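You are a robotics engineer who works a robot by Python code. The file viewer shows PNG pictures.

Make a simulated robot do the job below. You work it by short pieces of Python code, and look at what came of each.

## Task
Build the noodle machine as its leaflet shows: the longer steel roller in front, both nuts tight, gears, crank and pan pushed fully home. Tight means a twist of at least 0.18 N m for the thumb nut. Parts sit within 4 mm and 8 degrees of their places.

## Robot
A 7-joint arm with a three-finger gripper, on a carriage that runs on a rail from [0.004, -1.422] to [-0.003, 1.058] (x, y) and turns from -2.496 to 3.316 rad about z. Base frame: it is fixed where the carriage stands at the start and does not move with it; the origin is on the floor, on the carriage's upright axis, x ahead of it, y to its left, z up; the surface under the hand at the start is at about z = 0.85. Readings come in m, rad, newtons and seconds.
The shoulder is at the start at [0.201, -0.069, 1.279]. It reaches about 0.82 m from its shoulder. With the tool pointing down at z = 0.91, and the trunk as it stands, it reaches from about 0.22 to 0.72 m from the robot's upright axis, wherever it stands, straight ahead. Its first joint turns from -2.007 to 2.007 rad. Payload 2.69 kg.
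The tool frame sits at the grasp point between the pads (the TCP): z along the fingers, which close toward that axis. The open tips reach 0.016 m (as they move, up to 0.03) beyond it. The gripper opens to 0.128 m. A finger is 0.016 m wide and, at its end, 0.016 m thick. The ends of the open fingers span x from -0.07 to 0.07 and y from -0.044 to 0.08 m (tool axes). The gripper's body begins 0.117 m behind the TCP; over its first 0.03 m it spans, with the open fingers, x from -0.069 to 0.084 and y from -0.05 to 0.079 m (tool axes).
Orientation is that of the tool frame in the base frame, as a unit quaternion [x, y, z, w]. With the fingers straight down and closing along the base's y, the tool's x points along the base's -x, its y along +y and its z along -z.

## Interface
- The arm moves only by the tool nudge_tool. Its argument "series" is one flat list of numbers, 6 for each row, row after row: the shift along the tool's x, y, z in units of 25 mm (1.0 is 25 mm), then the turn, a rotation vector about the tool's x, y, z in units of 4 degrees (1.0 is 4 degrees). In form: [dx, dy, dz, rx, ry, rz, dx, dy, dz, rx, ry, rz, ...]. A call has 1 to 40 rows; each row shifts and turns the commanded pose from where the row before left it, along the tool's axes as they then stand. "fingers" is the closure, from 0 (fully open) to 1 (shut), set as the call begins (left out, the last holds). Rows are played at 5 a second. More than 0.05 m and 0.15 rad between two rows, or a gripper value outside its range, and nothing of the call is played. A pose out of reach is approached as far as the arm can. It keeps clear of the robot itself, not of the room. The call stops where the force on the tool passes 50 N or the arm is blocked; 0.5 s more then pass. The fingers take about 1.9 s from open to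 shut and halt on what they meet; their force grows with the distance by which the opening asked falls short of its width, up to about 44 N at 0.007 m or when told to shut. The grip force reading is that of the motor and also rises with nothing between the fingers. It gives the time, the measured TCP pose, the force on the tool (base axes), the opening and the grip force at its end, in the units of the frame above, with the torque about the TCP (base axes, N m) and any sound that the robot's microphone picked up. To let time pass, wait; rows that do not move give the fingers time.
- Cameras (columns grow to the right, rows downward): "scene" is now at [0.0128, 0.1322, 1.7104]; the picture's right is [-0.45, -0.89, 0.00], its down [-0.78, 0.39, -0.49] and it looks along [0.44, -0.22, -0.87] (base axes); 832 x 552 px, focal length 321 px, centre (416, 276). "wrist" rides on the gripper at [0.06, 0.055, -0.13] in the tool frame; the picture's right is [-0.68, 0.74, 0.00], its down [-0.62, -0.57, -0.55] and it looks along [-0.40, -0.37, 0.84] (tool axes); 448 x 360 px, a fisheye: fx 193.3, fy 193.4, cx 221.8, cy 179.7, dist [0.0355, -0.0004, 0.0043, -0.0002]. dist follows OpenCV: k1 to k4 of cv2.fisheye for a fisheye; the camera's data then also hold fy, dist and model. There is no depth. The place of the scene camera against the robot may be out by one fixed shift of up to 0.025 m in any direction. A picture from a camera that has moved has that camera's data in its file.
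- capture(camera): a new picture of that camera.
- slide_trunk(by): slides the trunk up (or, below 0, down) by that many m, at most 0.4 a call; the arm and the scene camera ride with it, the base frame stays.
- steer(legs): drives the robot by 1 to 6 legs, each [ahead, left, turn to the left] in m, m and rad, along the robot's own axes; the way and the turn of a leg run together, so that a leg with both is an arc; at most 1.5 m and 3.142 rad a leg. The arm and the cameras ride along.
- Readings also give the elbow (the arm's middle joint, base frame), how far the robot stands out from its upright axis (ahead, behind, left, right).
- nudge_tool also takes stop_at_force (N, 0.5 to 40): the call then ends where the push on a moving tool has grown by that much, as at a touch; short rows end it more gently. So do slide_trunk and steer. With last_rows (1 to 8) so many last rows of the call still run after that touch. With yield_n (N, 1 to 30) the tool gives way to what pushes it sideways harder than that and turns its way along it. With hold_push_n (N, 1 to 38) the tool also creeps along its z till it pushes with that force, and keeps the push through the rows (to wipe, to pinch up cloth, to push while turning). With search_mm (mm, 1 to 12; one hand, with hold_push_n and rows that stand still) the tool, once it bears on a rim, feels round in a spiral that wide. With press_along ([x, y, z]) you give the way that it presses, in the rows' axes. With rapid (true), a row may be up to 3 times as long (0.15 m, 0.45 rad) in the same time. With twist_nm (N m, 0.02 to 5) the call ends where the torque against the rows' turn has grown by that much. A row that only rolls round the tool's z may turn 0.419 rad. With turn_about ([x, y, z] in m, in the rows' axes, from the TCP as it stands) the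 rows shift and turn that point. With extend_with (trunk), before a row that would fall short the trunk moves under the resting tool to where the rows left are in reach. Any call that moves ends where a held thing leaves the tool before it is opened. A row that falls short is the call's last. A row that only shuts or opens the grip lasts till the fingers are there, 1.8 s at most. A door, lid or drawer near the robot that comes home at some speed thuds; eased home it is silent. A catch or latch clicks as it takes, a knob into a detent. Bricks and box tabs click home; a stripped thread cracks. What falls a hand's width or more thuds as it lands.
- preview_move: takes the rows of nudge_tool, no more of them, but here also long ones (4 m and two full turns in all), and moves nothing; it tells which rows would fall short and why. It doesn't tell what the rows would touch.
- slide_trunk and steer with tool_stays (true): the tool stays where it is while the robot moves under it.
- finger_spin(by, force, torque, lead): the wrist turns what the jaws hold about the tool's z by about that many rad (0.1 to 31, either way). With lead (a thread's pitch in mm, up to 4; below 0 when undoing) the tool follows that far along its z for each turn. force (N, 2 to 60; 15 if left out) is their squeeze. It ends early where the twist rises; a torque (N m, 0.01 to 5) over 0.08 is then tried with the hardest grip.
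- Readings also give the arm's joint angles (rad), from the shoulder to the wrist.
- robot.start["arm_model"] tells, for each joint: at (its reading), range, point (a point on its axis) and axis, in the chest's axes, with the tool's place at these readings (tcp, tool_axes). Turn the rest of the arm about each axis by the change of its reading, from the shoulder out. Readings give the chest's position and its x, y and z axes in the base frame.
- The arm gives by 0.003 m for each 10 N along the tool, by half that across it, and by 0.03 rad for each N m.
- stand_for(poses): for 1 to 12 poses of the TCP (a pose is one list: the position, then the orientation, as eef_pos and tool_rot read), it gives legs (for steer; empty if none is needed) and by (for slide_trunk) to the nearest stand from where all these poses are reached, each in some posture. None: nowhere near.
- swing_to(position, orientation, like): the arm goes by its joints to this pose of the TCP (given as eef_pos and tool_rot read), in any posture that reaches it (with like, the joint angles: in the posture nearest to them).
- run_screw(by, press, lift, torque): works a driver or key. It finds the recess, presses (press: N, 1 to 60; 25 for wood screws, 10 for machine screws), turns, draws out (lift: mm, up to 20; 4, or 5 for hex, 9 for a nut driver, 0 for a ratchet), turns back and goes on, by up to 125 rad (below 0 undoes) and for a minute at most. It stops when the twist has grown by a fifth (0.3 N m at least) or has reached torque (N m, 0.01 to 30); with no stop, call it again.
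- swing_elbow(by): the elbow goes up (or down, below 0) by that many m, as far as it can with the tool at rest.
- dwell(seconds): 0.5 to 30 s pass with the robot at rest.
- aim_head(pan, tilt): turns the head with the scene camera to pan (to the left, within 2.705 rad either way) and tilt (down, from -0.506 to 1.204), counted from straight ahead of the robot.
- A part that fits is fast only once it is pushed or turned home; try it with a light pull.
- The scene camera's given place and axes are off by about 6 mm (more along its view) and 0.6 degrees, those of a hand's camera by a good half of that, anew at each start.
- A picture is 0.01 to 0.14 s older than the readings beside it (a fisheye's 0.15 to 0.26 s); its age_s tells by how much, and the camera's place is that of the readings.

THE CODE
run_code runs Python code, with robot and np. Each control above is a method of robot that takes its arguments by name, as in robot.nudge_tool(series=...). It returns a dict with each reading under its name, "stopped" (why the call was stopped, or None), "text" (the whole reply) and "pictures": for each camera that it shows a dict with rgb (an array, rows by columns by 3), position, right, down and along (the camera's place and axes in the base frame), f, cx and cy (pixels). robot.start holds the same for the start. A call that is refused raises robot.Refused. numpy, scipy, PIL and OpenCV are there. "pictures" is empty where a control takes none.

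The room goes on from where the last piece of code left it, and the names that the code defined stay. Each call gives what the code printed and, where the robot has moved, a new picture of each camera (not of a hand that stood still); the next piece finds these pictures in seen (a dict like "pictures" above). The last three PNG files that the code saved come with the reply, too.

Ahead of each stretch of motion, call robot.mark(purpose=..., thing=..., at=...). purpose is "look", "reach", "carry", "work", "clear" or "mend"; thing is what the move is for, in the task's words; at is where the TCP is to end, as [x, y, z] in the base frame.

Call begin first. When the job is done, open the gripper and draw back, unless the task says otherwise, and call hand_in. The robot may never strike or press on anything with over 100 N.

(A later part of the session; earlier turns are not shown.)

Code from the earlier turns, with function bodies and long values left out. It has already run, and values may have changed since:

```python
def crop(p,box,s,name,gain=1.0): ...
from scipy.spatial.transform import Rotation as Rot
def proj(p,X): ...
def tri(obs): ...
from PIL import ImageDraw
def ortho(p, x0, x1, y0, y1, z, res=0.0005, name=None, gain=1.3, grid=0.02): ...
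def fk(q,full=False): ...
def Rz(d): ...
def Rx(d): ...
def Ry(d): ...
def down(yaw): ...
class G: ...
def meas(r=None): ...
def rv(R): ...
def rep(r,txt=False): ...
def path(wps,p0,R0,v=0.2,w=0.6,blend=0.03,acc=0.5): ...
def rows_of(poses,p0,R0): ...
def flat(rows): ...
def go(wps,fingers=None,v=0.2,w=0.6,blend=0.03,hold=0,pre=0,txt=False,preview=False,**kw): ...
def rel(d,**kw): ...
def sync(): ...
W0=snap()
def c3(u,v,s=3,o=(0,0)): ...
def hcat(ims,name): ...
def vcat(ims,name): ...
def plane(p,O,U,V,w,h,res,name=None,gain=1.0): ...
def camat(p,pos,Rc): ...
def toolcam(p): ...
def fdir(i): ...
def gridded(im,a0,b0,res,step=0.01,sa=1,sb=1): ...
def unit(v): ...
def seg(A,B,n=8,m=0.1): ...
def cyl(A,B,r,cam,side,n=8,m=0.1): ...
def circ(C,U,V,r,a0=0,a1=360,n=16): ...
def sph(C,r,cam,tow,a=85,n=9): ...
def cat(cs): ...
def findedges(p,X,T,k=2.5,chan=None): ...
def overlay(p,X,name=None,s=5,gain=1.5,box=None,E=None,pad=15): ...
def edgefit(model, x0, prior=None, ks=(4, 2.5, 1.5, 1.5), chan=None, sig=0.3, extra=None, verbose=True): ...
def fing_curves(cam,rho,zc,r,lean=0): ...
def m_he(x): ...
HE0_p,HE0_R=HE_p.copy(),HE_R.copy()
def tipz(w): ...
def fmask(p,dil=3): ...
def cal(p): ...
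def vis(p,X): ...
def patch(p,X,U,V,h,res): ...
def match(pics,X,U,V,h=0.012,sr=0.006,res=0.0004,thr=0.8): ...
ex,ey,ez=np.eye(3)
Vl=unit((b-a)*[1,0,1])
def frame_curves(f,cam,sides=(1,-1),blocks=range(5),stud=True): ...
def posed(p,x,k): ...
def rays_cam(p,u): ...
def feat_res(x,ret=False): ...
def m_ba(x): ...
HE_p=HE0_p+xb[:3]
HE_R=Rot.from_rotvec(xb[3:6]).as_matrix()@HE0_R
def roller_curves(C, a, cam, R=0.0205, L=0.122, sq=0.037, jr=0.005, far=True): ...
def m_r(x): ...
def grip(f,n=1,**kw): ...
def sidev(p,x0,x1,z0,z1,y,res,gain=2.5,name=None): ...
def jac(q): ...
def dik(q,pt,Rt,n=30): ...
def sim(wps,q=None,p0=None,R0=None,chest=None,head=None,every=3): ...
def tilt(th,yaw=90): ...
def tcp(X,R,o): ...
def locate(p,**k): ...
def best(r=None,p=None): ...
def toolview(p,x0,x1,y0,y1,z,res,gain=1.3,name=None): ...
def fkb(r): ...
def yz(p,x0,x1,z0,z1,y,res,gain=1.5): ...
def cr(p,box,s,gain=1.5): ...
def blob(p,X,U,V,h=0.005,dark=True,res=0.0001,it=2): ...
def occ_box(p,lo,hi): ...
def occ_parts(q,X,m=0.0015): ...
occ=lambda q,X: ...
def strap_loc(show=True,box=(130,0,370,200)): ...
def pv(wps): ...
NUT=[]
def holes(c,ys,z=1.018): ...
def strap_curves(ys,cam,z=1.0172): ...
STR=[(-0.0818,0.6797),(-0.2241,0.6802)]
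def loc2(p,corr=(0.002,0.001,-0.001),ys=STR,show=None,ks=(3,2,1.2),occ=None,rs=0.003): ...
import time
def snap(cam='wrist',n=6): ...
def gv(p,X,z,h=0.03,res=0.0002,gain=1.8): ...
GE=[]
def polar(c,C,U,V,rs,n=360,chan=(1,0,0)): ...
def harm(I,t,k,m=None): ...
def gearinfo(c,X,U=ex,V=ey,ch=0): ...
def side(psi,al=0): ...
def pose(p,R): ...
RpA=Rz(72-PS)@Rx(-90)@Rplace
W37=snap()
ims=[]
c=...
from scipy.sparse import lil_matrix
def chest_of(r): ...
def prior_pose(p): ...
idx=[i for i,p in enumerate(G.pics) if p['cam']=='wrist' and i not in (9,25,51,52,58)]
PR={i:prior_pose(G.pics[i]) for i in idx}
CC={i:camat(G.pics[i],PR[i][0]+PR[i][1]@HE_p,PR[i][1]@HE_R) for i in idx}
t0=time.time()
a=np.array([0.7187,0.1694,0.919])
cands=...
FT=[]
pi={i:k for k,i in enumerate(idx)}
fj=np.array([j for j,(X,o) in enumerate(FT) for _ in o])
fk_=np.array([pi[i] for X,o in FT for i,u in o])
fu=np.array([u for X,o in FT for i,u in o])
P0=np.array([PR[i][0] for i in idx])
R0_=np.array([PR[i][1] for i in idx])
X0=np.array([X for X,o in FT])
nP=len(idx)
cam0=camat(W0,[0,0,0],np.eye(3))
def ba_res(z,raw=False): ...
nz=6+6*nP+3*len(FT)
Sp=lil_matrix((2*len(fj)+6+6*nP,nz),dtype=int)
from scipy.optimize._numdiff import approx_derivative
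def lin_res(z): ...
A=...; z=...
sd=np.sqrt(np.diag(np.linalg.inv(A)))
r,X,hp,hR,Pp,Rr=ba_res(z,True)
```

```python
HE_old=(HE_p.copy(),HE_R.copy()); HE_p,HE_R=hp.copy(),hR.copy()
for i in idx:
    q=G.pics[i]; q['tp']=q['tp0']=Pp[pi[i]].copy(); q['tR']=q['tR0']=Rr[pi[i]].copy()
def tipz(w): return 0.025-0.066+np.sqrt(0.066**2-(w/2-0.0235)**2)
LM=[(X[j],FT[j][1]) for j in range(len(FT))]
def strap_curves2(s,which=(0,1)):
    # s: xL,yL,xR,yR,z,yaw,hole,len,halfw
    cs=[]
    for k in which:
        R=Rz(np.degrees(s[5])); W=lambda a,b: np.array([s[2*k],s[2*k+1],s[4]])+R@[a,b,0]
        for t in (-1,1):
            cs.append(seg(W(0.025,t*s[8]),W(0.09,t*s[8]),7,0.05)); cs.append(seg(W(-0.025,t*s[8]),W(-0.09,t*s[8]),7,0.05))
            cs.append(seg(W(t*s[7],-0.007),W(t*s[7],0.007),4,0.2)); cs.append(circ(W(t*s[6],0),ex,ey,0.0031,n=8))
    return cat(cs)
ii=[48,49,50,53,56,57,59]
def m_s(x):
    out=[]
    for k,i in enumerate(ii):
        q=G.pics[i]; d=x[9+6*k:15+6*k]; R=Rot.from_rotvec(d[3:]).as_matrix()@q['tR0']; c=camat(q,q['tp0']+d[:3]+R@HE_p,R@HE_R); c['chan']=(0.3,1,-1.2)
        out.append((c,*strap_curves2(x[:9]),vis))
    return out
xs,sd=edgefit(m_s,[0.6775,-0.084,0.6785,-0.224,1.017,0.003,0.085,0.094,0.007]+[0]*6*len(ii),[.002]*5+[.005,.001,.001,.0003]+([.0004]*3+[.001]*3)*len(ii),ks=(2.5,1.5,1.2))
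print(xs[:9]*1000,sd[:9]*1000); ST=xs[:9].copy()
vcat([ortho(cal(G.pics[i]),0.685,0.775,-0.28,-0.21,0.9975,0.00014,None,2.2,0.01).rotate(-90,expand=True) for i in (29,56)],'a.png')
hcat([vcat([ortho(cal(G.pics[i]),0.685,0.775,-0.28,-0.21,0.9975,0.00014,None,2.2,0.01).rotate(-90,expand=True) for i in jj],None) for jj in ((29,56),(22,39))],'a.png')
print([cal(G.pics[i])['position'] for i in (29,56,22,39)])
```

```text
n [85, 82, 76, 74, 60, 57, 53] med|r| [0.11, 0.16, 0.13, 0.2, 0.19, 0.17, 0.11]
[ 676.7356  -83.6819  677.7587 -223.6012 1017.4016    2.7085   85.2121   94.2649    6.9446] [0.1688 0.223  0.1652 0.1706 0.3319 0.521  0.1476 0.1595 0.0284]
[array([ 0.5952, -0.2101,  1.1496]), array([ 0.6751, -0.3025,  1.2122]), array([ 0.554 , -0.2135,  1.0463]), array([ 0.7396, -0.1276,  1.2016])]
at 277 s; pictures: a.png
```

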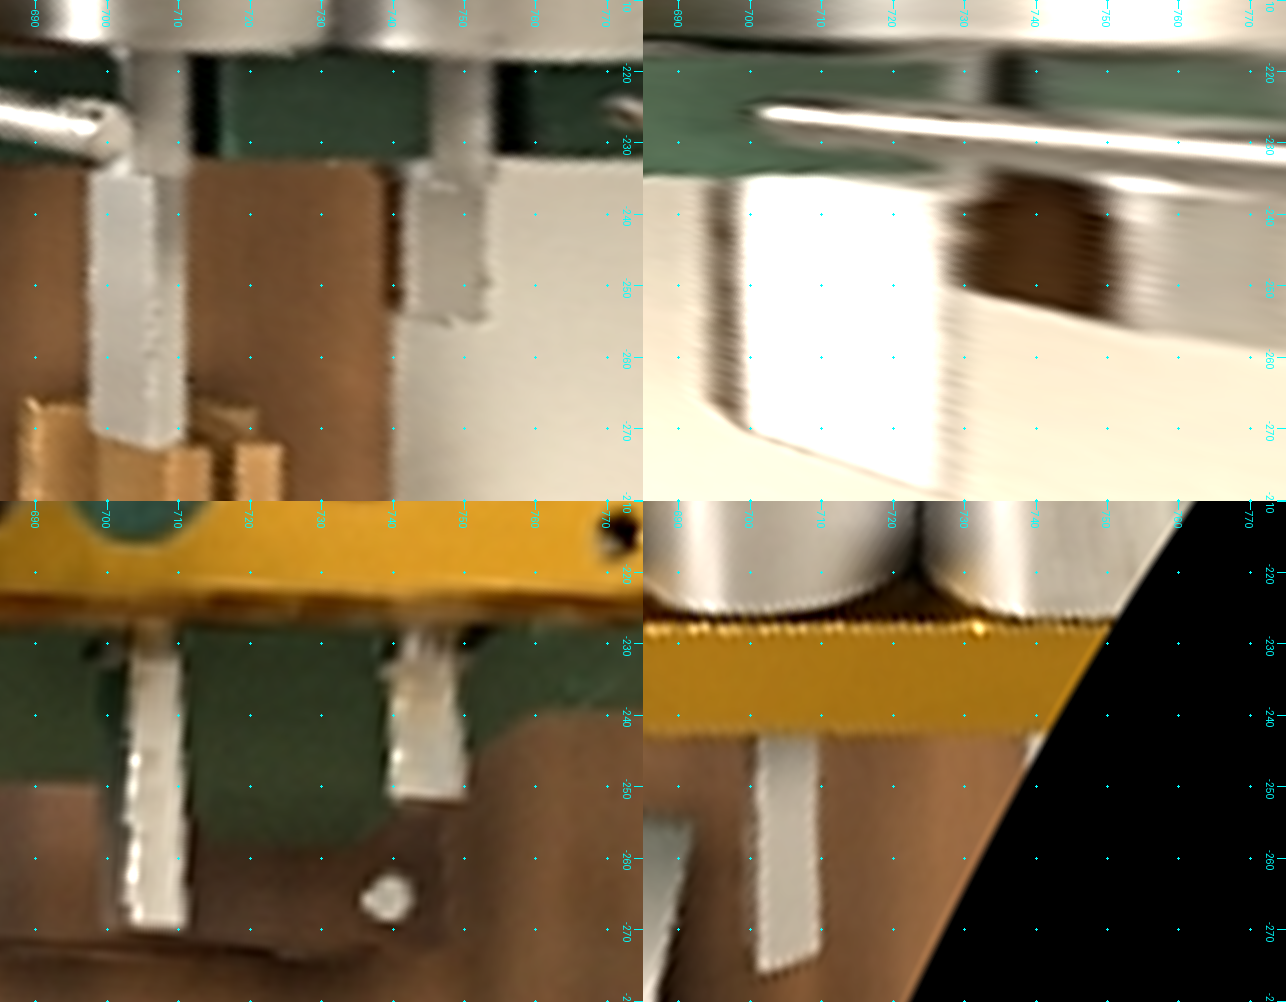

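```python
XR,XF,ZS=0.745,0.7038,0.999
G.cp,G.cR=W37['tp'].copy(),W37['tR'].copy()
GA=np.array([0.5213,-0.2025,0.858]); zz=RpA[:,2]
go([(GA-zz*0.06,RpA),(GA-zz*0.034,RpA)],v=0.08,blend=0.015)
go([(GA-zz*0.018,RpA)],v=0.012,stop_at_force=3)
G.cp=best()[0]; print(G.cp)
W38=snap(); c=cal(W38); g=gearinfo(c,[0.5213,-0.2025,0.863]); print(g, W38['tR'].T@(g[0]-[0,0,0.005]-W38['tp']))
crop(W38,(150,90,300,230),7,'a.png',1.5)
```

```text
t=278.9 pos [ 0.5184 -0.2011  0.8909] fk [ 0.5184 -0.2009  0.8915] cmd [ 0.5195 -0.2041  0.8919] dR [-0.21 -0.05  0.24] F [0.4, -0.6, 0.0] T [0.01, 0.0, 0.01] w 0.0601 ff 0.0 stop None
   extra {"joints allow a turn about the tool's z of": [4.189, -2.094]}
t=280.7 pos [ 0.5198 -0.2032  0.8812] fk [ 0.5191 -0.2031  0.8808] cmd [ 0.5204 -0.2033  0.876 ] dR [-0.21 -0.05  0.24] F [0.3, 0.1, -0.2] T [0.02, 0.03, 0.02] w 0.0601 ff 0.1 stop stopped in row 7: the force on the tool changed by as much as was asked; the commanded pose now lies on the row's line, as far along as the tool got
   extra {"joints allow a turn about the tool's z of": [4.189, -2.269], 'stopped in row 7': "the force on the tool changed by as much as was asked; the commanded pose now lies on the row's line, as far along as the tool got"}
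[ 0.5193 -0.2031  0.8809]
pic 61 wrist 6
(array([ 0.5219, -0.2023,  0.863 ]), np.float64(8.59), np.float64(-14.3), 20, np.float64(2.5)) [-0.0001 -0.0015  0.0229]
at 281 s; pictures: scene, wrist, a.png
```

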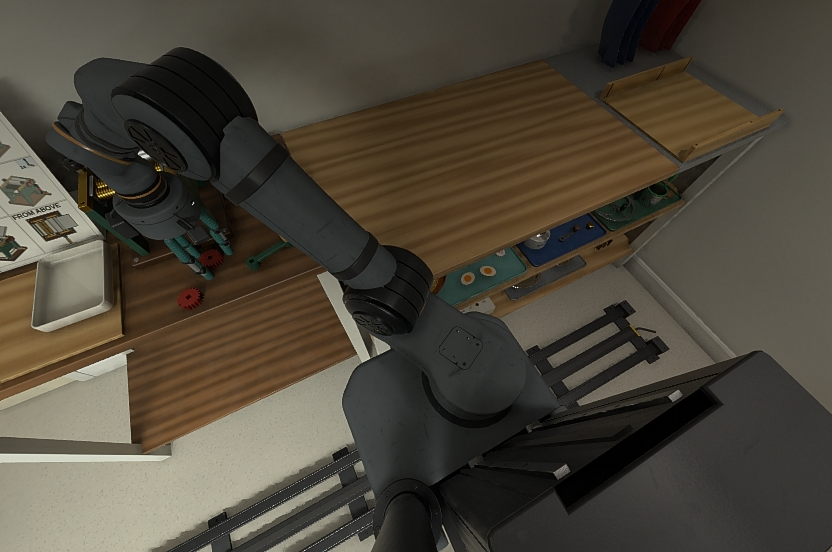

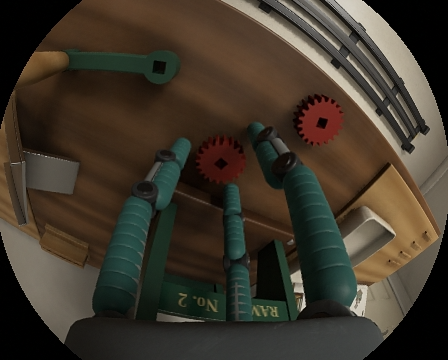

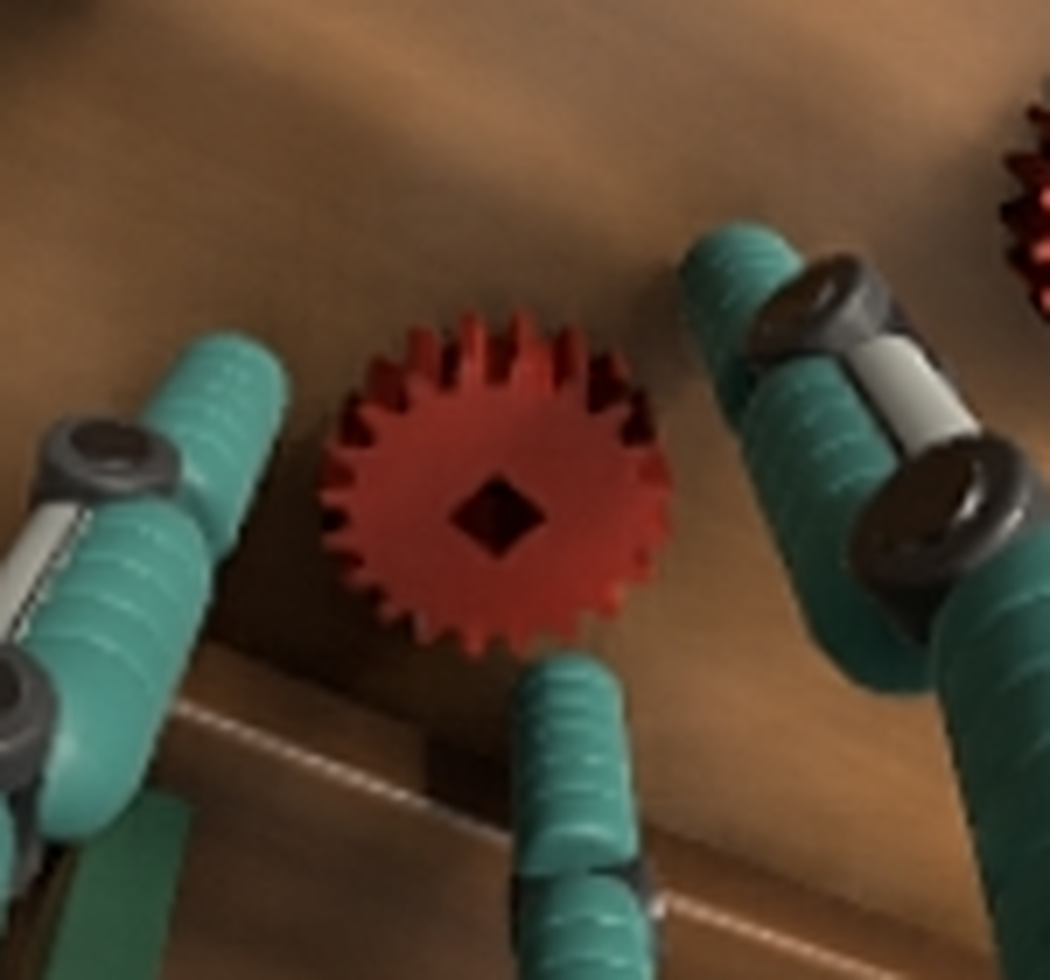

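```python
rel(G.cR@np.array([0,-0.0013,0])+[0,0,0.0006],v=0.02)
grip(1.0,2)
W39=snap(); c=cal(W39); g=gearinfo(c,[0.5213,-0.2025,0.863]); print(g, W39['tR'].T@(g[0]-[0,0,0.005]-W39['tp']))
crop(W39,(150,90,300,230),7,'a.png',1.5)
```

```text
t=281.3 pos [ 0.5209 -0.2052  0.8829] fk [ 0.5201 -0.2033  0.8825] cmd [ 0.5205 -0.2035  0.8816] dR [-0.21 -0.05  0.24] F [-0.8, -0.1, 0.1] T [0.03, -0.02, -0.01] w 0.0601 ff 0.0 stop None
   extra {"joints allow a turn about the tool's z of": [4.189, -2.269]}
t=282.6 pos [ 0.5208 -0.205   0.8829] fk [ 0.5204 -0.2044  0.8824] cmd [ 0.5205 -0.2035  0.8816] dR [0.01 0.25 0.09] F [0.1, -0.2, 0.2] T [0.01, 0.03, 0.0] w 0.0395 ff 44.2 stop None
   extra {'mean force': [-0.17, 0.24, -0.14], "joints allow a turn about the tool's z of": [4.189, -2.269]}
pic 62 wrist 3
(array([ 0.5216, -0.2027,  0.863 ]), np.float64(8.78), np.float64(-16.2), 20, np.float64(1.2)) [-0.0007  0.0002  0.0247]
at 283 s; pictures: scene, wrist, a.png
```

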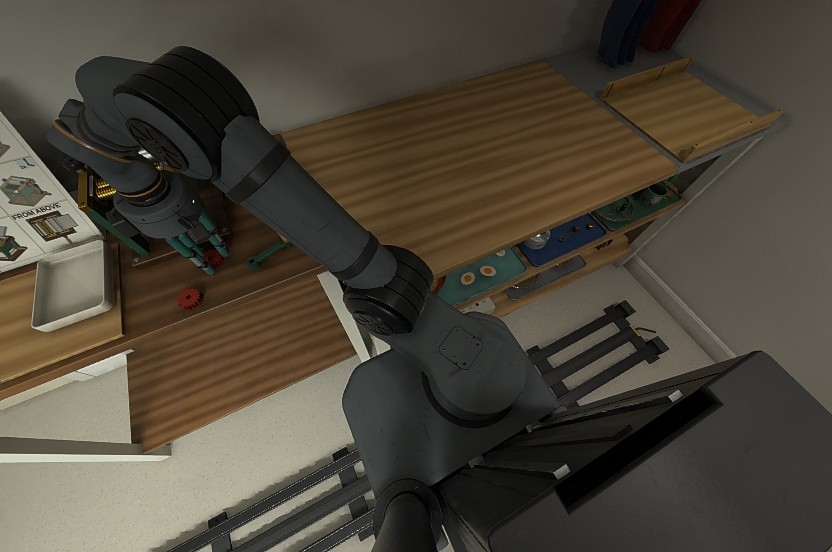

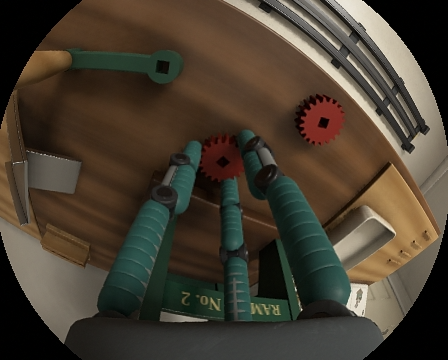

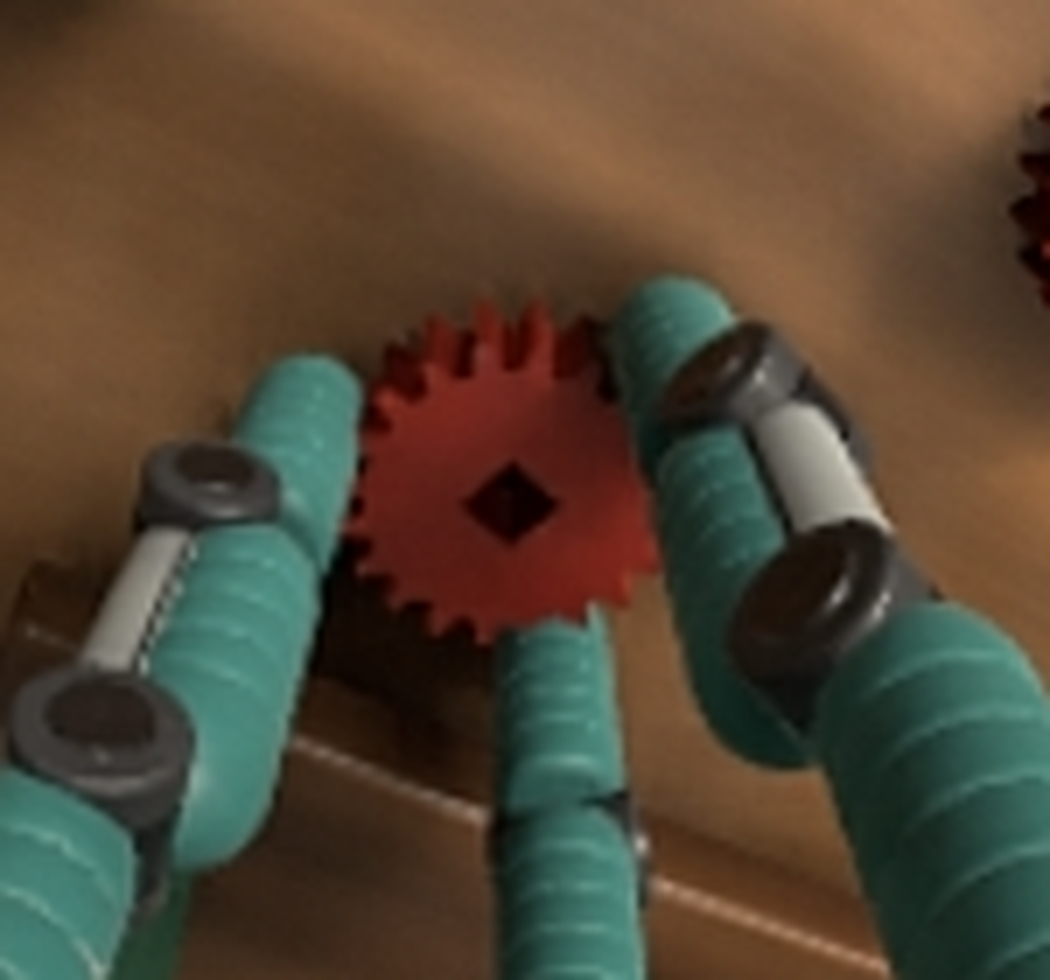

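```python
def T4(p,R): T=np.eye(4); T[:3,:3]=R; T[:3,3]=p; return T
def part_in_tool(p,Y,gam): return np.linalg.inv(T4(p['tp'],p['tR']))@T4(Y,Rz(gam))
Gt=part_in_tool(W39,g[0],-16.8); TH=0.016; print(Gt)
FY=0.16
def shaft_pose(x,ybottom,z,th):   # tool pose that puts the part's far face at (x,y,z), square normal at th
    Rg=Rz(FY)@Rx(90)@Rz(th); T=T4(np.array([x,ybottom,z])+Rg[:,2]*TH,Rg)@np.linalg.inv(Gt); return T[:3,3],T[:3,:3]
G.cp,G.cR=W39['tp'].copy(),W39['tR'].copy()
wps=[(G.cp+[0,0,0.07],G.cR),((0.56,-0.31,1.02),Rx(45)@down(50)),shaft_pose(XR-0.005,-0.305,ZS+0.018,33)]
pv(wps+[shaft_pose(XR,-0.26,ZS,33),shaft_pose(XR,-0.228,ZS,33)]); sim(wps)
robot.mark(purpose='carry',thing='gear',at=list(shaft_pose(XR,-0.234,ZS,33)[0]))
go(wps,v=0.16,w=0.5,blend=0.04,hold=2,txt=True)
W40=snap(); c=cal(W40)
overlay(c,strap_curves2(ST,(1,))[0],'a.png',3,1.5,box=(0,0,448,360))
sidev(c,0.66,0.80,0.955,1.045,-0.2535,0.0001,2,'b.png')
```

```text
[[-0.0183 -0.9981 -0.0589 -0.001 ]
 [-0.9993  0.0202 -0.0328  0.0001]
 [ 0.0339  0.0583 -0.9977  0.0197]
 [ 0.      0.      0.      1.    ]]
would fall short: row 4, 5 (row 4: joint 7 at its end (1 is at the shoulder); short by 0.012 m and 0.0 rad; no clear posture reaches the last pose from here; it does with the tool turned by [0.14, 0.017, -0.227] rad about the base axes; with extend_with the robot looks for a place from which the rows are in reach)
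0 [ 0.52  -0.205  0.892] [-0.45 -0.26  0.57  1.5  -0.32  1.18 -0.86] 0.0000
3 [ 0.527 -0.221  0.963] [-0.39 -0.23  0.45  1.42 -0.26  1.38 -1.01] 0.0000
6 [ 0.543 -0.265  0.991] [-0.18 -0.2   0.34  1.59  0.14  1.29 -1.22] 0.0000
9 [ 0.561 -0.307  1.018] [ 0.02 -0.17  0.31  1.72  0.48  1.33 -1.51] 0.0000
12 [ 0.601 -0.317  1.019] [ 0.13 -0.19  0.41  1.76  0.77  1.3  -2.01] 0.0000
15 [ 0.643 -0.324  1.018] [ 0.21 -0.22  0.59  1.68  0.96  1.42 -2.54] 0.0000
18 [ 0.685 -0.331  1.016] [ 0.28 -0.25  0.86  1.42  1.    1.65 -2.95] 0.0000
21 [ 0.727 -0.338  1.015] [ 0.48 -0.48  1.33  0.62  1.01  1.85 -3.  ] 0.0001
23 [ 0.741 -0.341  1.015] [ 0.12 -0.02  1.44  0.43  0.91  2.07 -3.  ] 0.0063
t=289.1 pos [ 0.7396 -0.3402  1.0127] fk [ 0.7389 -0.341   1.016 ] cmd [ 0.7408 -0.3406  1.0148] dR [-0.11  0.07 -0.11] F [0.5, -0.6, -0.9] T [-0.06, -0.01, 0.01] w 0.0395 ff 44.1 stop None
time: 289.1
eef_pos: [0.7396, -0.3402, 1.0127]
tool_rot: [-0.598, 0.331, 0.356, 0.637]
ft_force: [0.5, -0.6, -0.9]
mean force: [-0.28, -0.2, -0.77]
torque: [-0.06, -0.01, 0.01]
gripper_width: 0.0395
finger_force: 44.1
joint angles: [0.101, 0.0, 1.529, 0.23, 0.92, 2.066, -3.007]
elbow: [0.5022, -0.5985, 1.0054]
joints allow a turn about the tool's z of: [0.0, 0.0]
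trunk travel left (down, up): [-0.647, 0.343]
robot x, y, heading: [0.0013, -0.5569, 0.012]
stands out: [0.807, 0.218, 1.826, 1.075]
chest position: [0.0015, -0.5573, 1.0278]
chest axes: [[1.0, 0.0073, -0.0001], [-0.0073, 1.0, 0.0], [0.0001, 0.0, 1.0]]
head pan, tilt: [-0.464, 1.054]
pic 63 wrist 6
at 289 s; pictures: scene, wrist, a.png, b.png
```

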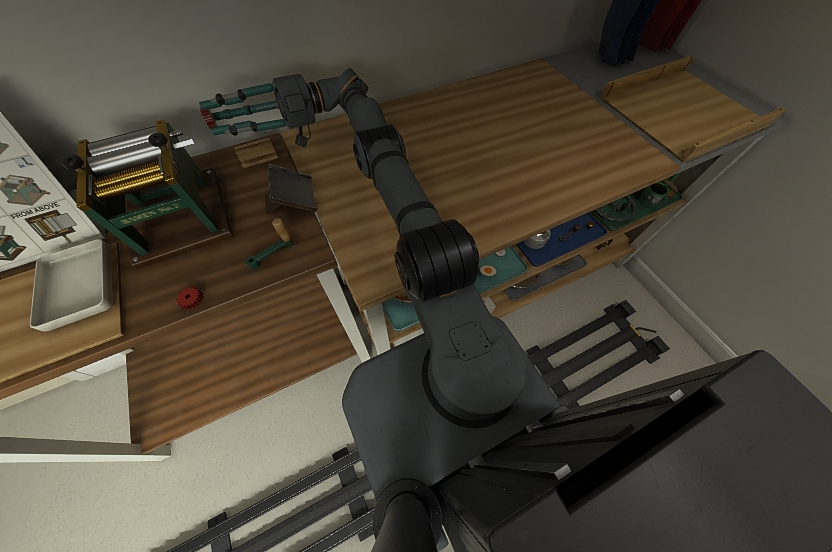

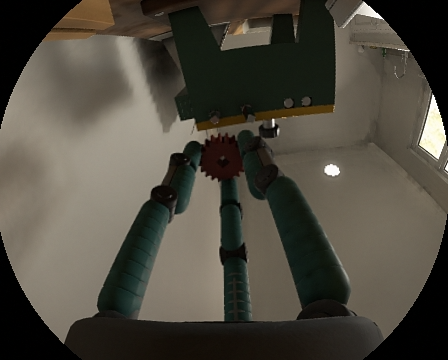

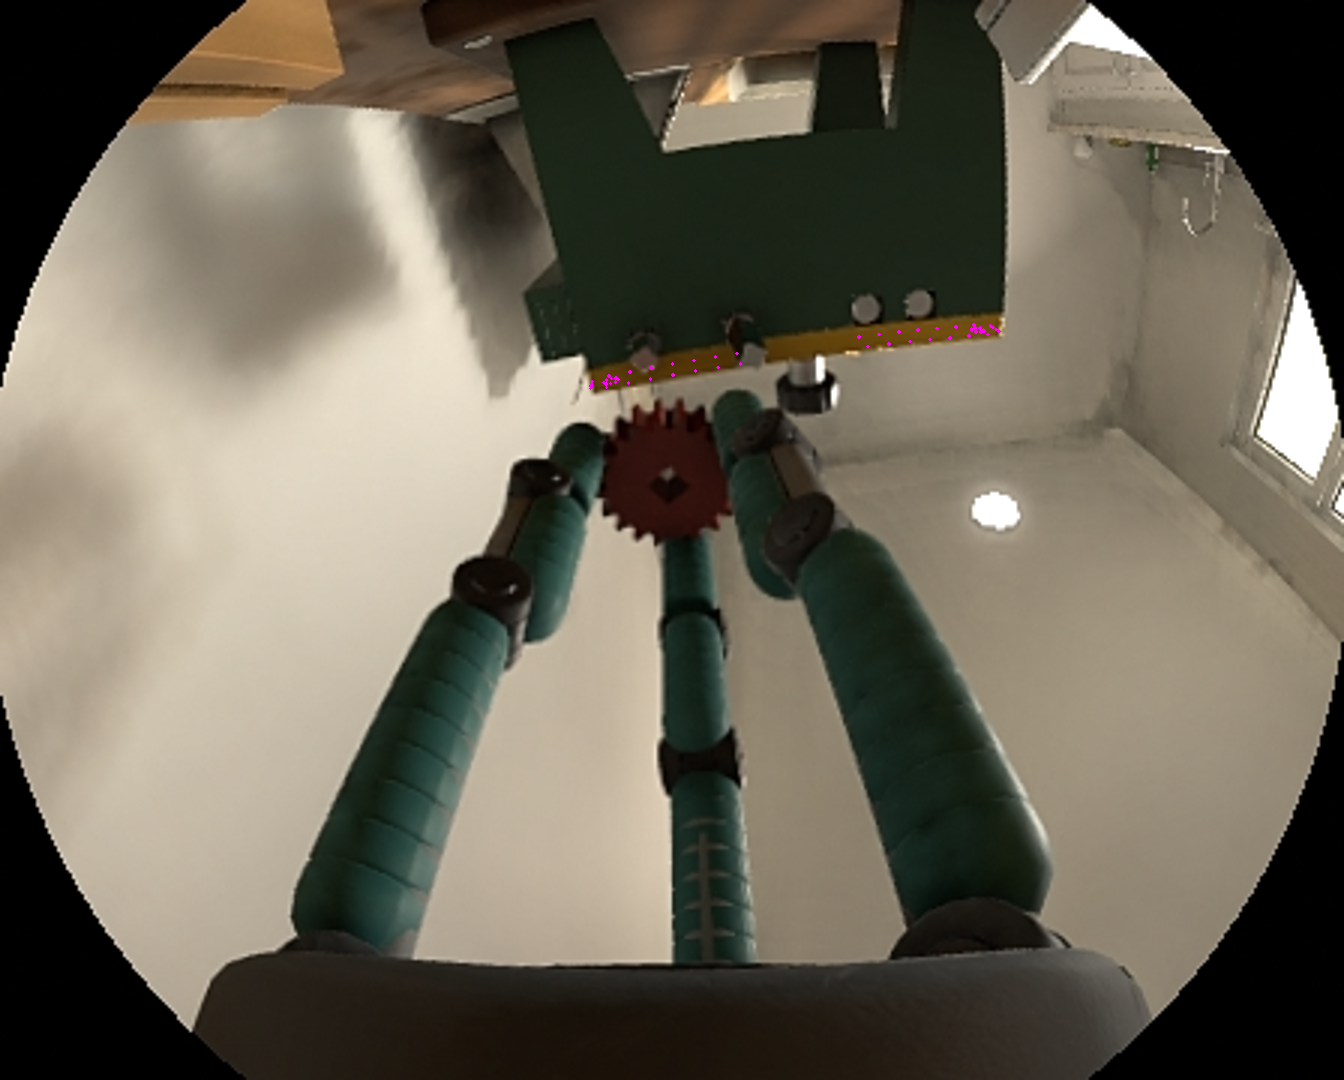

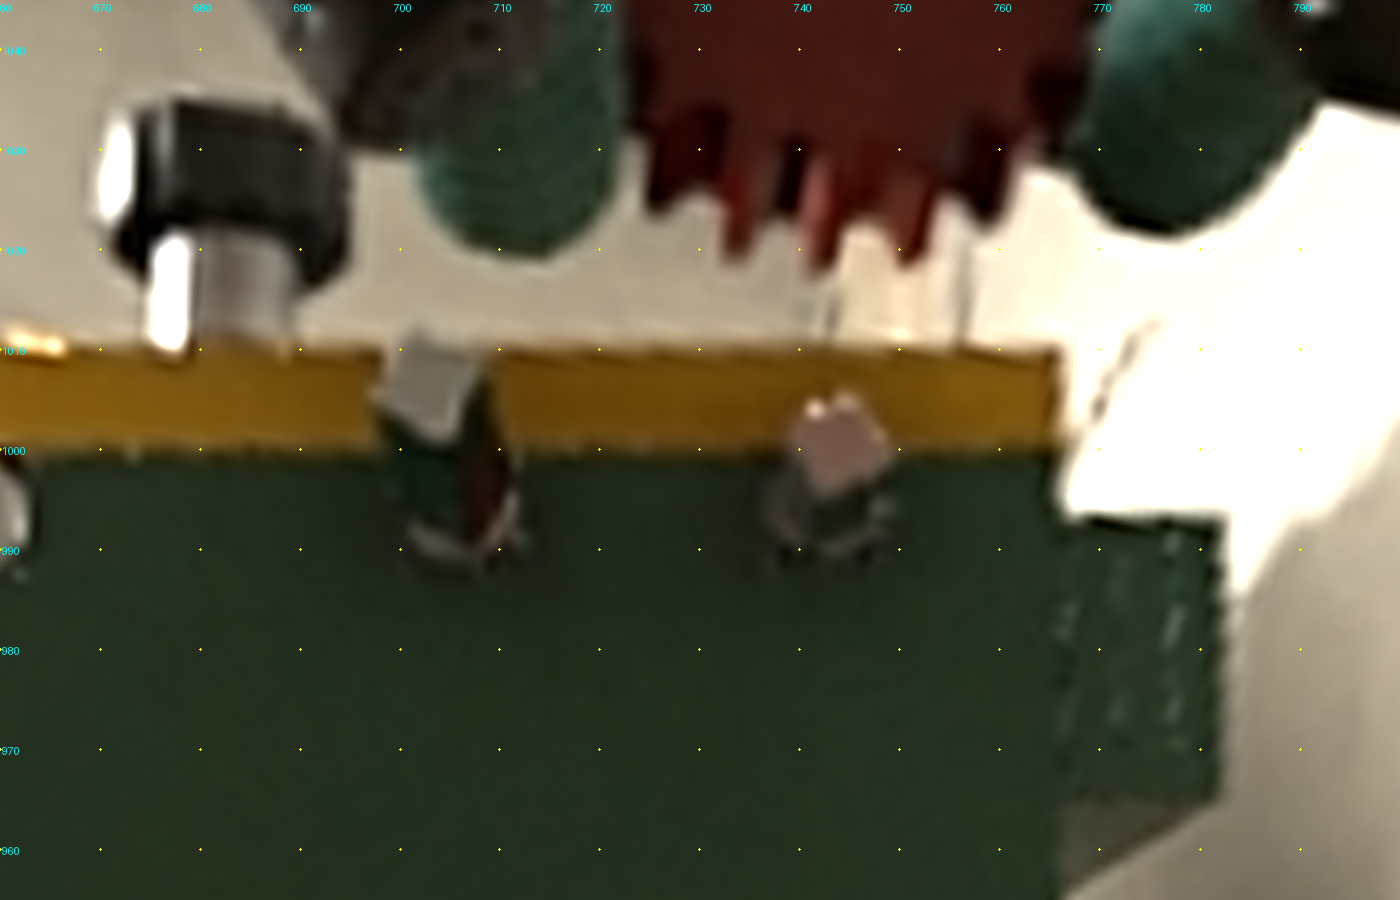

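```python
c=cal(W40); print(c['position'])
sidev(c,0.57,0.81,0.855,1.05,-0.2306,0.00017,2.5,'a.png')
hcat([sidev(c,XF-0.012,XF+0.012,0.987,1.011,-0.2705,0.00004,2.5),sidev(c,XR-0.012,XR+0.012,0.987,1.011,-0.2535,0.00004,2.5)],'b.png')
def partview(p,Gt,dz=0,h=0.03,res=0.0001,gain=2.5):
    U,V,N=Gt[:3,0],Gt[:3,1],Gt[:3,2]
    return gridded(plane(toolcam(p),Gt[:3,3]+N*dz-h*U+h*V,U,-V,2*h,2*h,res,None,gain),-h,h,res,0.01,1,-1)
hcat([partview(W39,Gt),partview(W40,Gt,gain=3.5)],'c.png')
print(gearinfo(toolcam(W39),Gt[:3,3],Gt[:3,0],Gt[:3,1]))
```

```text
[ 0.7247 -0.4657  0.9289]
(array([-0.001 ,  0.0001,  0.0197]), np.float64(8.77), np.float64(0.6), 20, np.float64(0.0))
at 289 s; pictures: a.png, b.png, c.png
```

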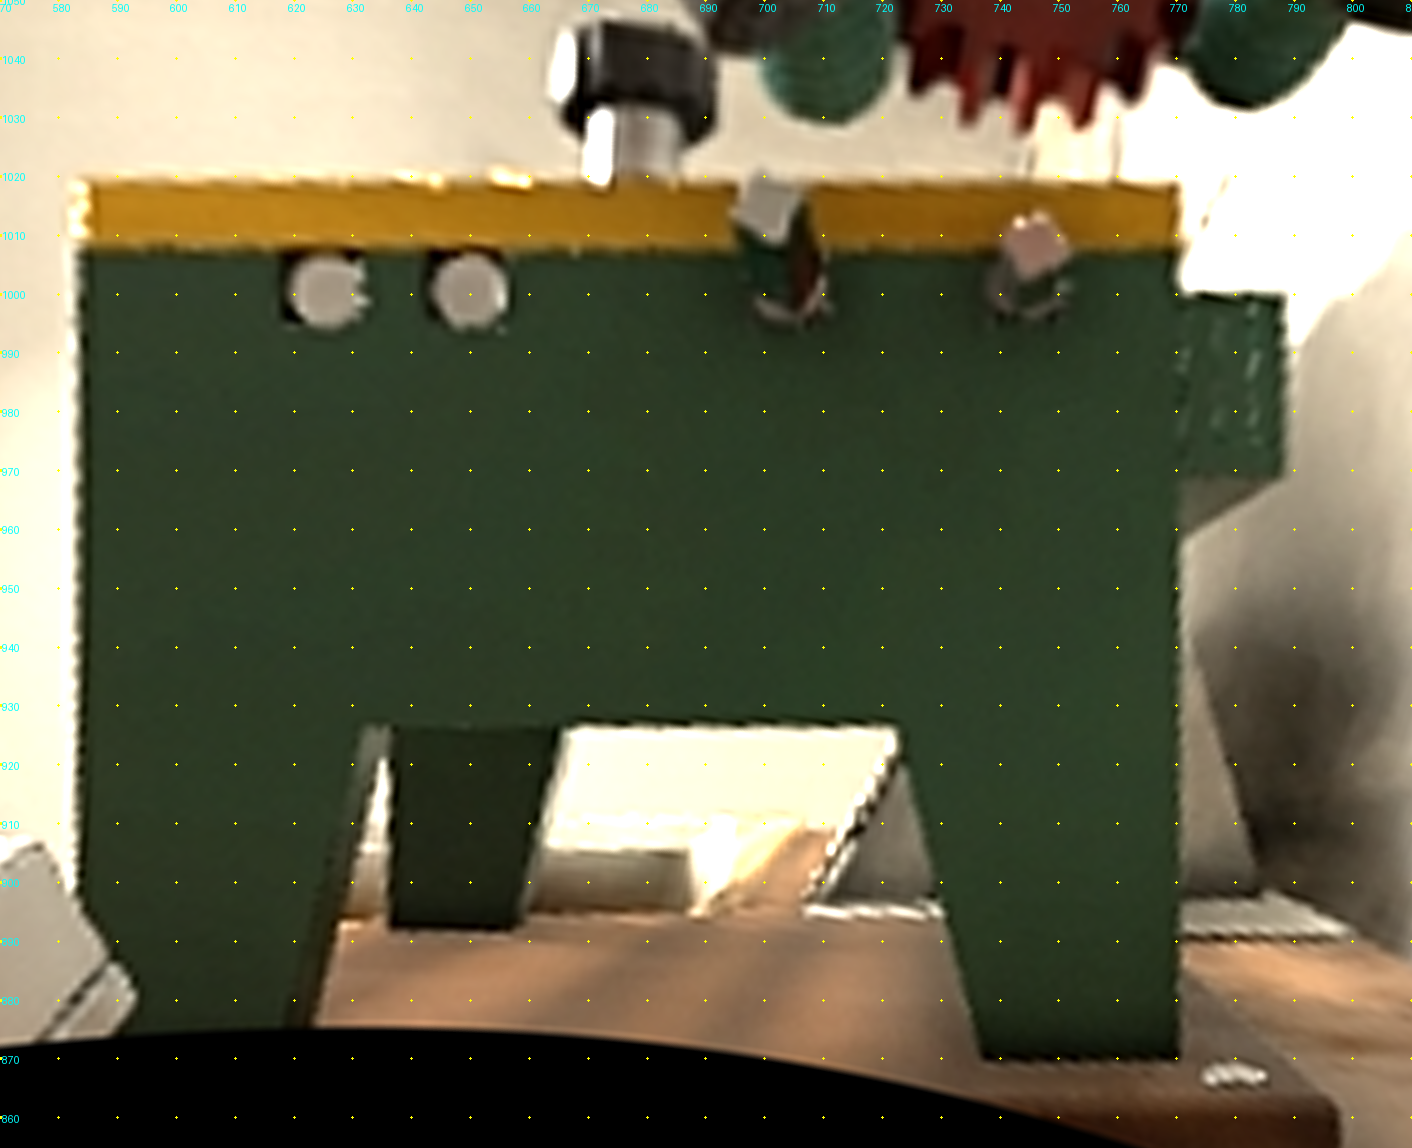

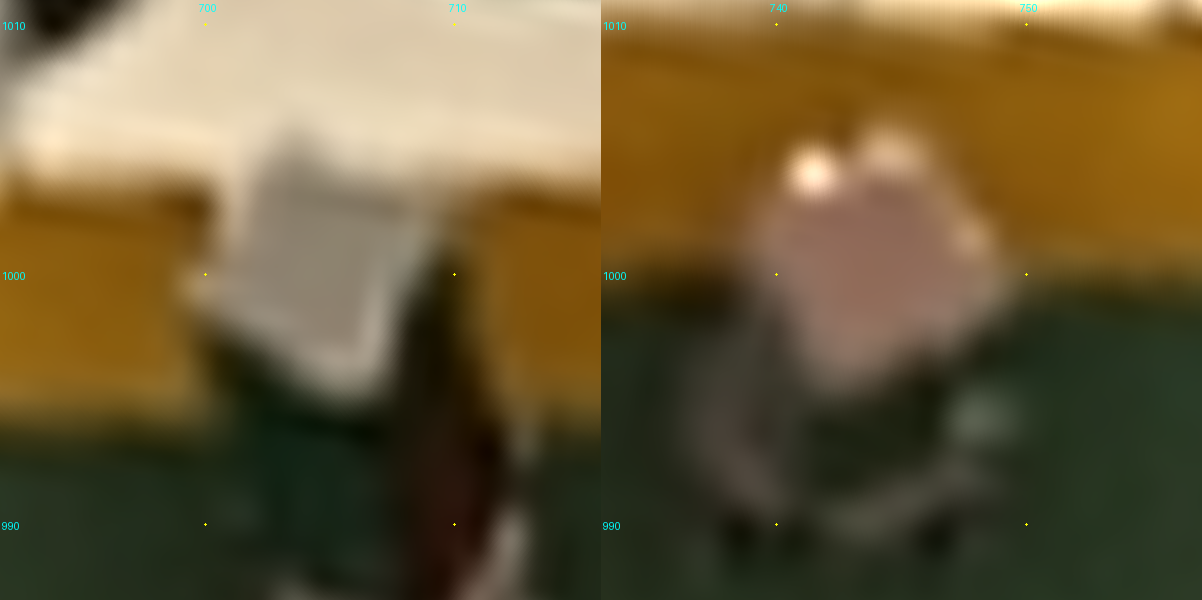

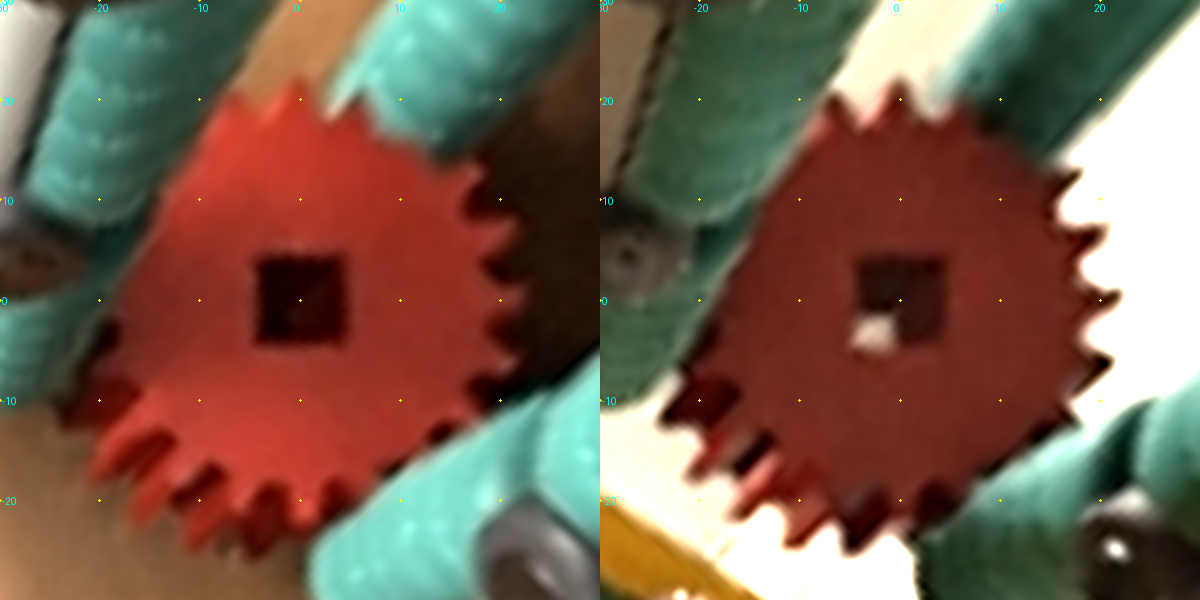

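```python
TH=0.015
# side params: xfront,xrear,ztop,zwall,zcut,xc1,xc2,xbar,zbar1,zbar0, j1x,j2x,jz,jr, fx,fz,fth,fy, rx,rz,rth,ry, half
SD0=np.array([0.5832,0.7707,1.019,1.0075,0.9267,0.632,0.7228,0.7885,1.000,0.969,0.6252,0.6498,1.0003,0.0062,0.7044,1.0005,np.radians(62),-0.2705,0.7438,1.0005,np.radians(36),-0.2535,0.004])
SDS=np.array([.001]*13+[.0003]+[.001,.001,.06,.0005]*2+[.0001])
def square(C,th,h,n=3):
    cs=[]
    for k in range(4):
        a=th+k*np.pi/2; N=np.array([np.cos(a),0,np.sin(a)]); Tn=np.array([-np.sin(a),0,np.cos(a)]); cs.append(seg(C+N*h-Tn*h,C+N*h+Tn*h,n,0.25))
    return cat(cs)
def side_curves(s,sq=(0,1)):
    W=lambda x,z,y=-0.2306: np.array([x,y+(x-0.678)*0.0027,z]); cs=[]
    cs+=[seg(W(0.587,s[2]),W(0.66,s[2]),8),seg(W(0.71,s[2]),W(0.768,s[2]),7),seg(W(0.587,s[3]),W(0.615,s[3]),4),seg(W(0.66,s[3]),W(0.692,s[3]),4),seg(W(0.713,s[3]),W(0.735,s[3]),3),seg(W(0.755,s[3]),W(0.768,s[3]),2)]
    cs+=[seg(W(s[0],0.92),W(s[0],1.005),8),seg(W(s[1],0.88),W(s[1],0.95),7),seg(W(s[1],1.003),W(s[1],1.017),3),seg(W(0.64,s[4]),W(0.718,s[4]),8)]
    cs+=[seg(W(s[6],s[4]),W(s[6]+0.0115,s[4]-0.046),5),seg(W(s[7],0.972),W(s[7],0.998),4),seg(W(0.773,s[8]),W(0.787,s[8]),3)]
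    for x in s[10:12]: cs.append(circ(W(x,s[12]),ex,ez,s[13],n=10))
    for k in sq: cs.append(square(np.array([s[14+4*k],s[17+4*k],s[15+4*k]]),s[16+4*k],s[22]))
    return cat(cs)
G.discs=[]  # (x,z,r,y0,y1) things on the shafts
G.heldR=0.0235
def occ_side(q,X):
    p=q['src']; o=q['position']; hid=np.zeros(len(X),bool); d=o-X; L=np.linalg.norm(d,axis=1,keepdims=True)
    Ti=np.linalg.inv(T4(p['tp'],p['tR'])@p['Gt']) if p.get('Gt') is not None else None
    for t in np.arange(0.002,0.13,0.001):
        Q=X+d/L*t
        for x,z,r,y0,y1 in [(SD0[14],1.0,0.0072,-0.2702,-0.23),(SD0[18],1.0,0.0072,-0.2532,-0.23)]+p['discs']:
            hid|=(np.hypot(Q[:,0]-x,Q[:,2]-z)<r)&(Q[:,1]>y0)&(Q[:,1]<y1)
        if Ti is not None:
            g=Q@Ti[:3,:3].T+Ti[:3,3]; hid|=p['heldf'](g)
    return hid
def gearshape(g): return (np.hypot(g[:,0],g[:,1])<0.0245)&(g[:,2]<0.001)&(g[:,2]>-0.017)
def prep(p,Gt,f=gearshape):
    cal(p); p['Gt']=None if Gt is None else Gt.copy(); p['discs']=list(G.discs); p['heldf']=f
    if 'tp0' not in p: p['tp0'],p['tR0']=p['tp'].copy(),p['tR'].copy()
def pcam(p,d):
    R=Rot.from_rotvec(d[3:6]).as_matrix()@p['tR0']; q=camat(p,p['tp0']+d[:3]+R@HE_p,R@HE_R); q['src']=p; return q
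def smask(q,X): return vis(q,X)&~occ_side(q,X)
def sidefit(ps,free=True,ks=(2.5,1.5,1.0),d0=None):
    global SD
    n=len(SD0) if free else 0
    def m(x): 
        cv=side_curves(x[:n] if free else SD); return [(pcam(p,x[n+6*k:n+6*k+6]),*cv,smask) for k,p in enumerate(ps)]
    x,sd=edgefit(m,list(SD0[:n])+([0]*6 if d0 is None else list(d0)+[0]*3)*len(ps),list(SDS[:n])+([.001]*3+[.002]*3)*len(ps),ks=ks)
    if free: SD=x[:n].copy(); print('front',SD[14:18]*[1e3,1e3,57.3,1e3],'rear',SD[18:22]*[1e3,1e3,57.3,1e3],sd[18:22]*[1e3,1e3,57.3,1e3])
    for k,p in enumerate(ps):
        d=x[n+6*k:n+6*k+6]; p['tp']=p['tp0']+d[:3]; p['tR']=Rot.from_rotvec(d[3:]).as_matrix()@p['tR0']; print(' d',(d*1000).round(1))
    return m(x)
def partpose(p):
    T=T4(p['tp'],p['tR'])@p['Gt']; far=T[:3,3]-T[:3,2]*TH; ax=-T[:3,2]
    th=np.degrees(np.arctan2(T[2,0],T[0,0])); print('far face',(far*1000).round(1),'axis x,z deg',np.degrees(ax[[0,2]]).round(2),'th %.1f'%th); return far,ax,th
def showside(M,name='a.png',s=5,gain=2):
    q,X,T,mk=M; return overlay(q,X[mk(q,X)],name,s,gain)
prep(W40,Gt); M=sidefit([W40]); showside(M[0]); partpose(W40)
pv([shaft_pose(SD[18]-0.002,-0.295,SD[19]+0.005,-54),shaft_pose(SD[18],-0.262,SD[19],-54),shaft_pose(SD[18]+0.003,-0.25,SD[19],-54),shaft_pose(SD[18]+0.003,-0.225,SD[19],-54)])
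```

```text
n [110] med|r| [0.12]
front [ 704.3187 1000.3648   62.5088 -270.4766] rear [ 743.7691 1000.5918   34.9551 -253.5831] [0.398  0.4226 2.6719 0.4927]
 d [-0.   0.2 -0.1 -0.2 -0.4  0.1]
far face [ 738.5 -306.2 1016.7] axis x,z deg [-0.01 -0.07] th 33.0
every row is in reach
at 289 s; pictures: scene, wrist, a.png
```

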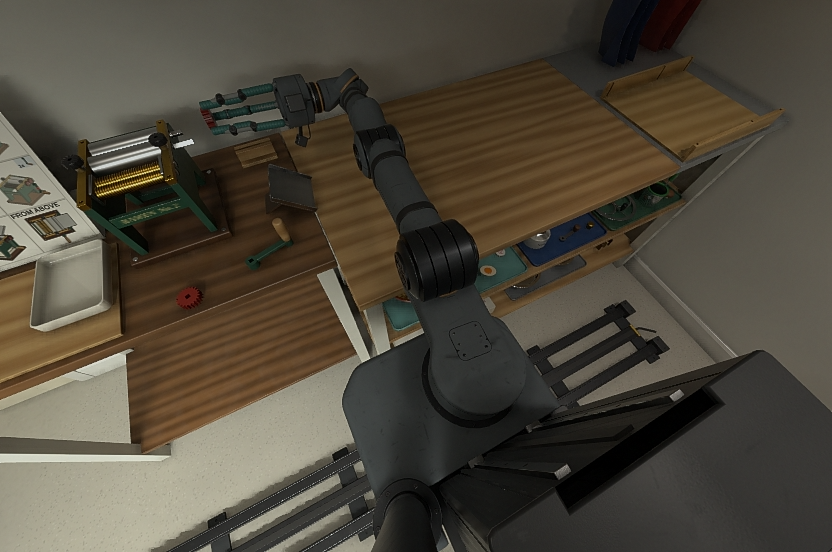

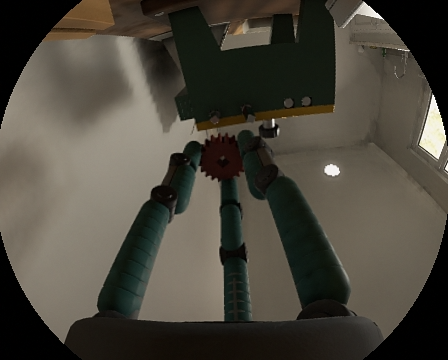

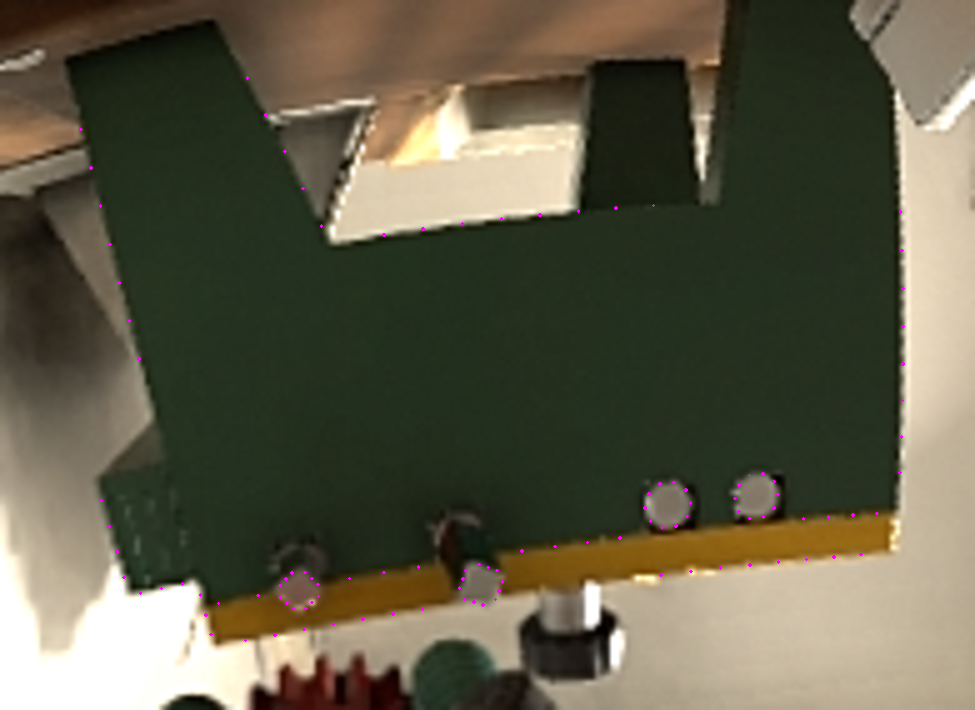

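```python
import inspect
wps=[shaft_pose(SD[18]-0.002,-0.295,SD[19]+0.005,-54), shaft_pose(SD[18],-0.262,SD[19],-54)]
for p_,R_ in wps: print(p_,'\n',R_, 'cam', p_+R_@HE_p)
pv(wps); sim(wps)
```

```text
[ 0.7397 -0.3296  1.0048] 
 [[-0.8184 -0.5711  0.0643]
 [ 0.0566  0.0312  0.9979]
 [-0.5719  0.8203  0.0068]] cam [ 0.6535 -0.4545  1.0146]
[ 0.7417 -0.2966  0.9998] 
 [[-0.8184 -0.5711  0.0643]
 [ 0.0566  0.0312  0.9979]
 [-0.5719  0.8203  0.0068]] cam [ 0.6555 -0.4215  1.0096]
every row is in reach
0 [ 0.741 -0.34   1.015] [ 0.08  0.03  1.57  0.14  0.92  2.07 -2.93] 0.0121
3 [ 0.741 -0.338  1.013] [ 0.12 -0.03  1.4   0.52  0.93  2.03 -2.81] 0.0000
6 [ 0.74  -0.336  1.01 ] [ 0.1   0.    1.33  0.67  0.93  2.01 -2.53] 0.0000
9 [ 0.74  -0.333  1.008] [ 0.07  0.04  1.29  0.76  0.93  1.98 -2.21] 0.0000
12 [ 0.74  -0.331  1.006] [ 0.04  0.06  1.26  0.8   0.93  1.96 -1.87] 0.0000
15 [ 0.742 -0.297  1.   ] [-0.01  0.07  1.27  0.81  0.98  1.89 -1.72] 0.0001
at 289 s; pictures: scene, wrist
```

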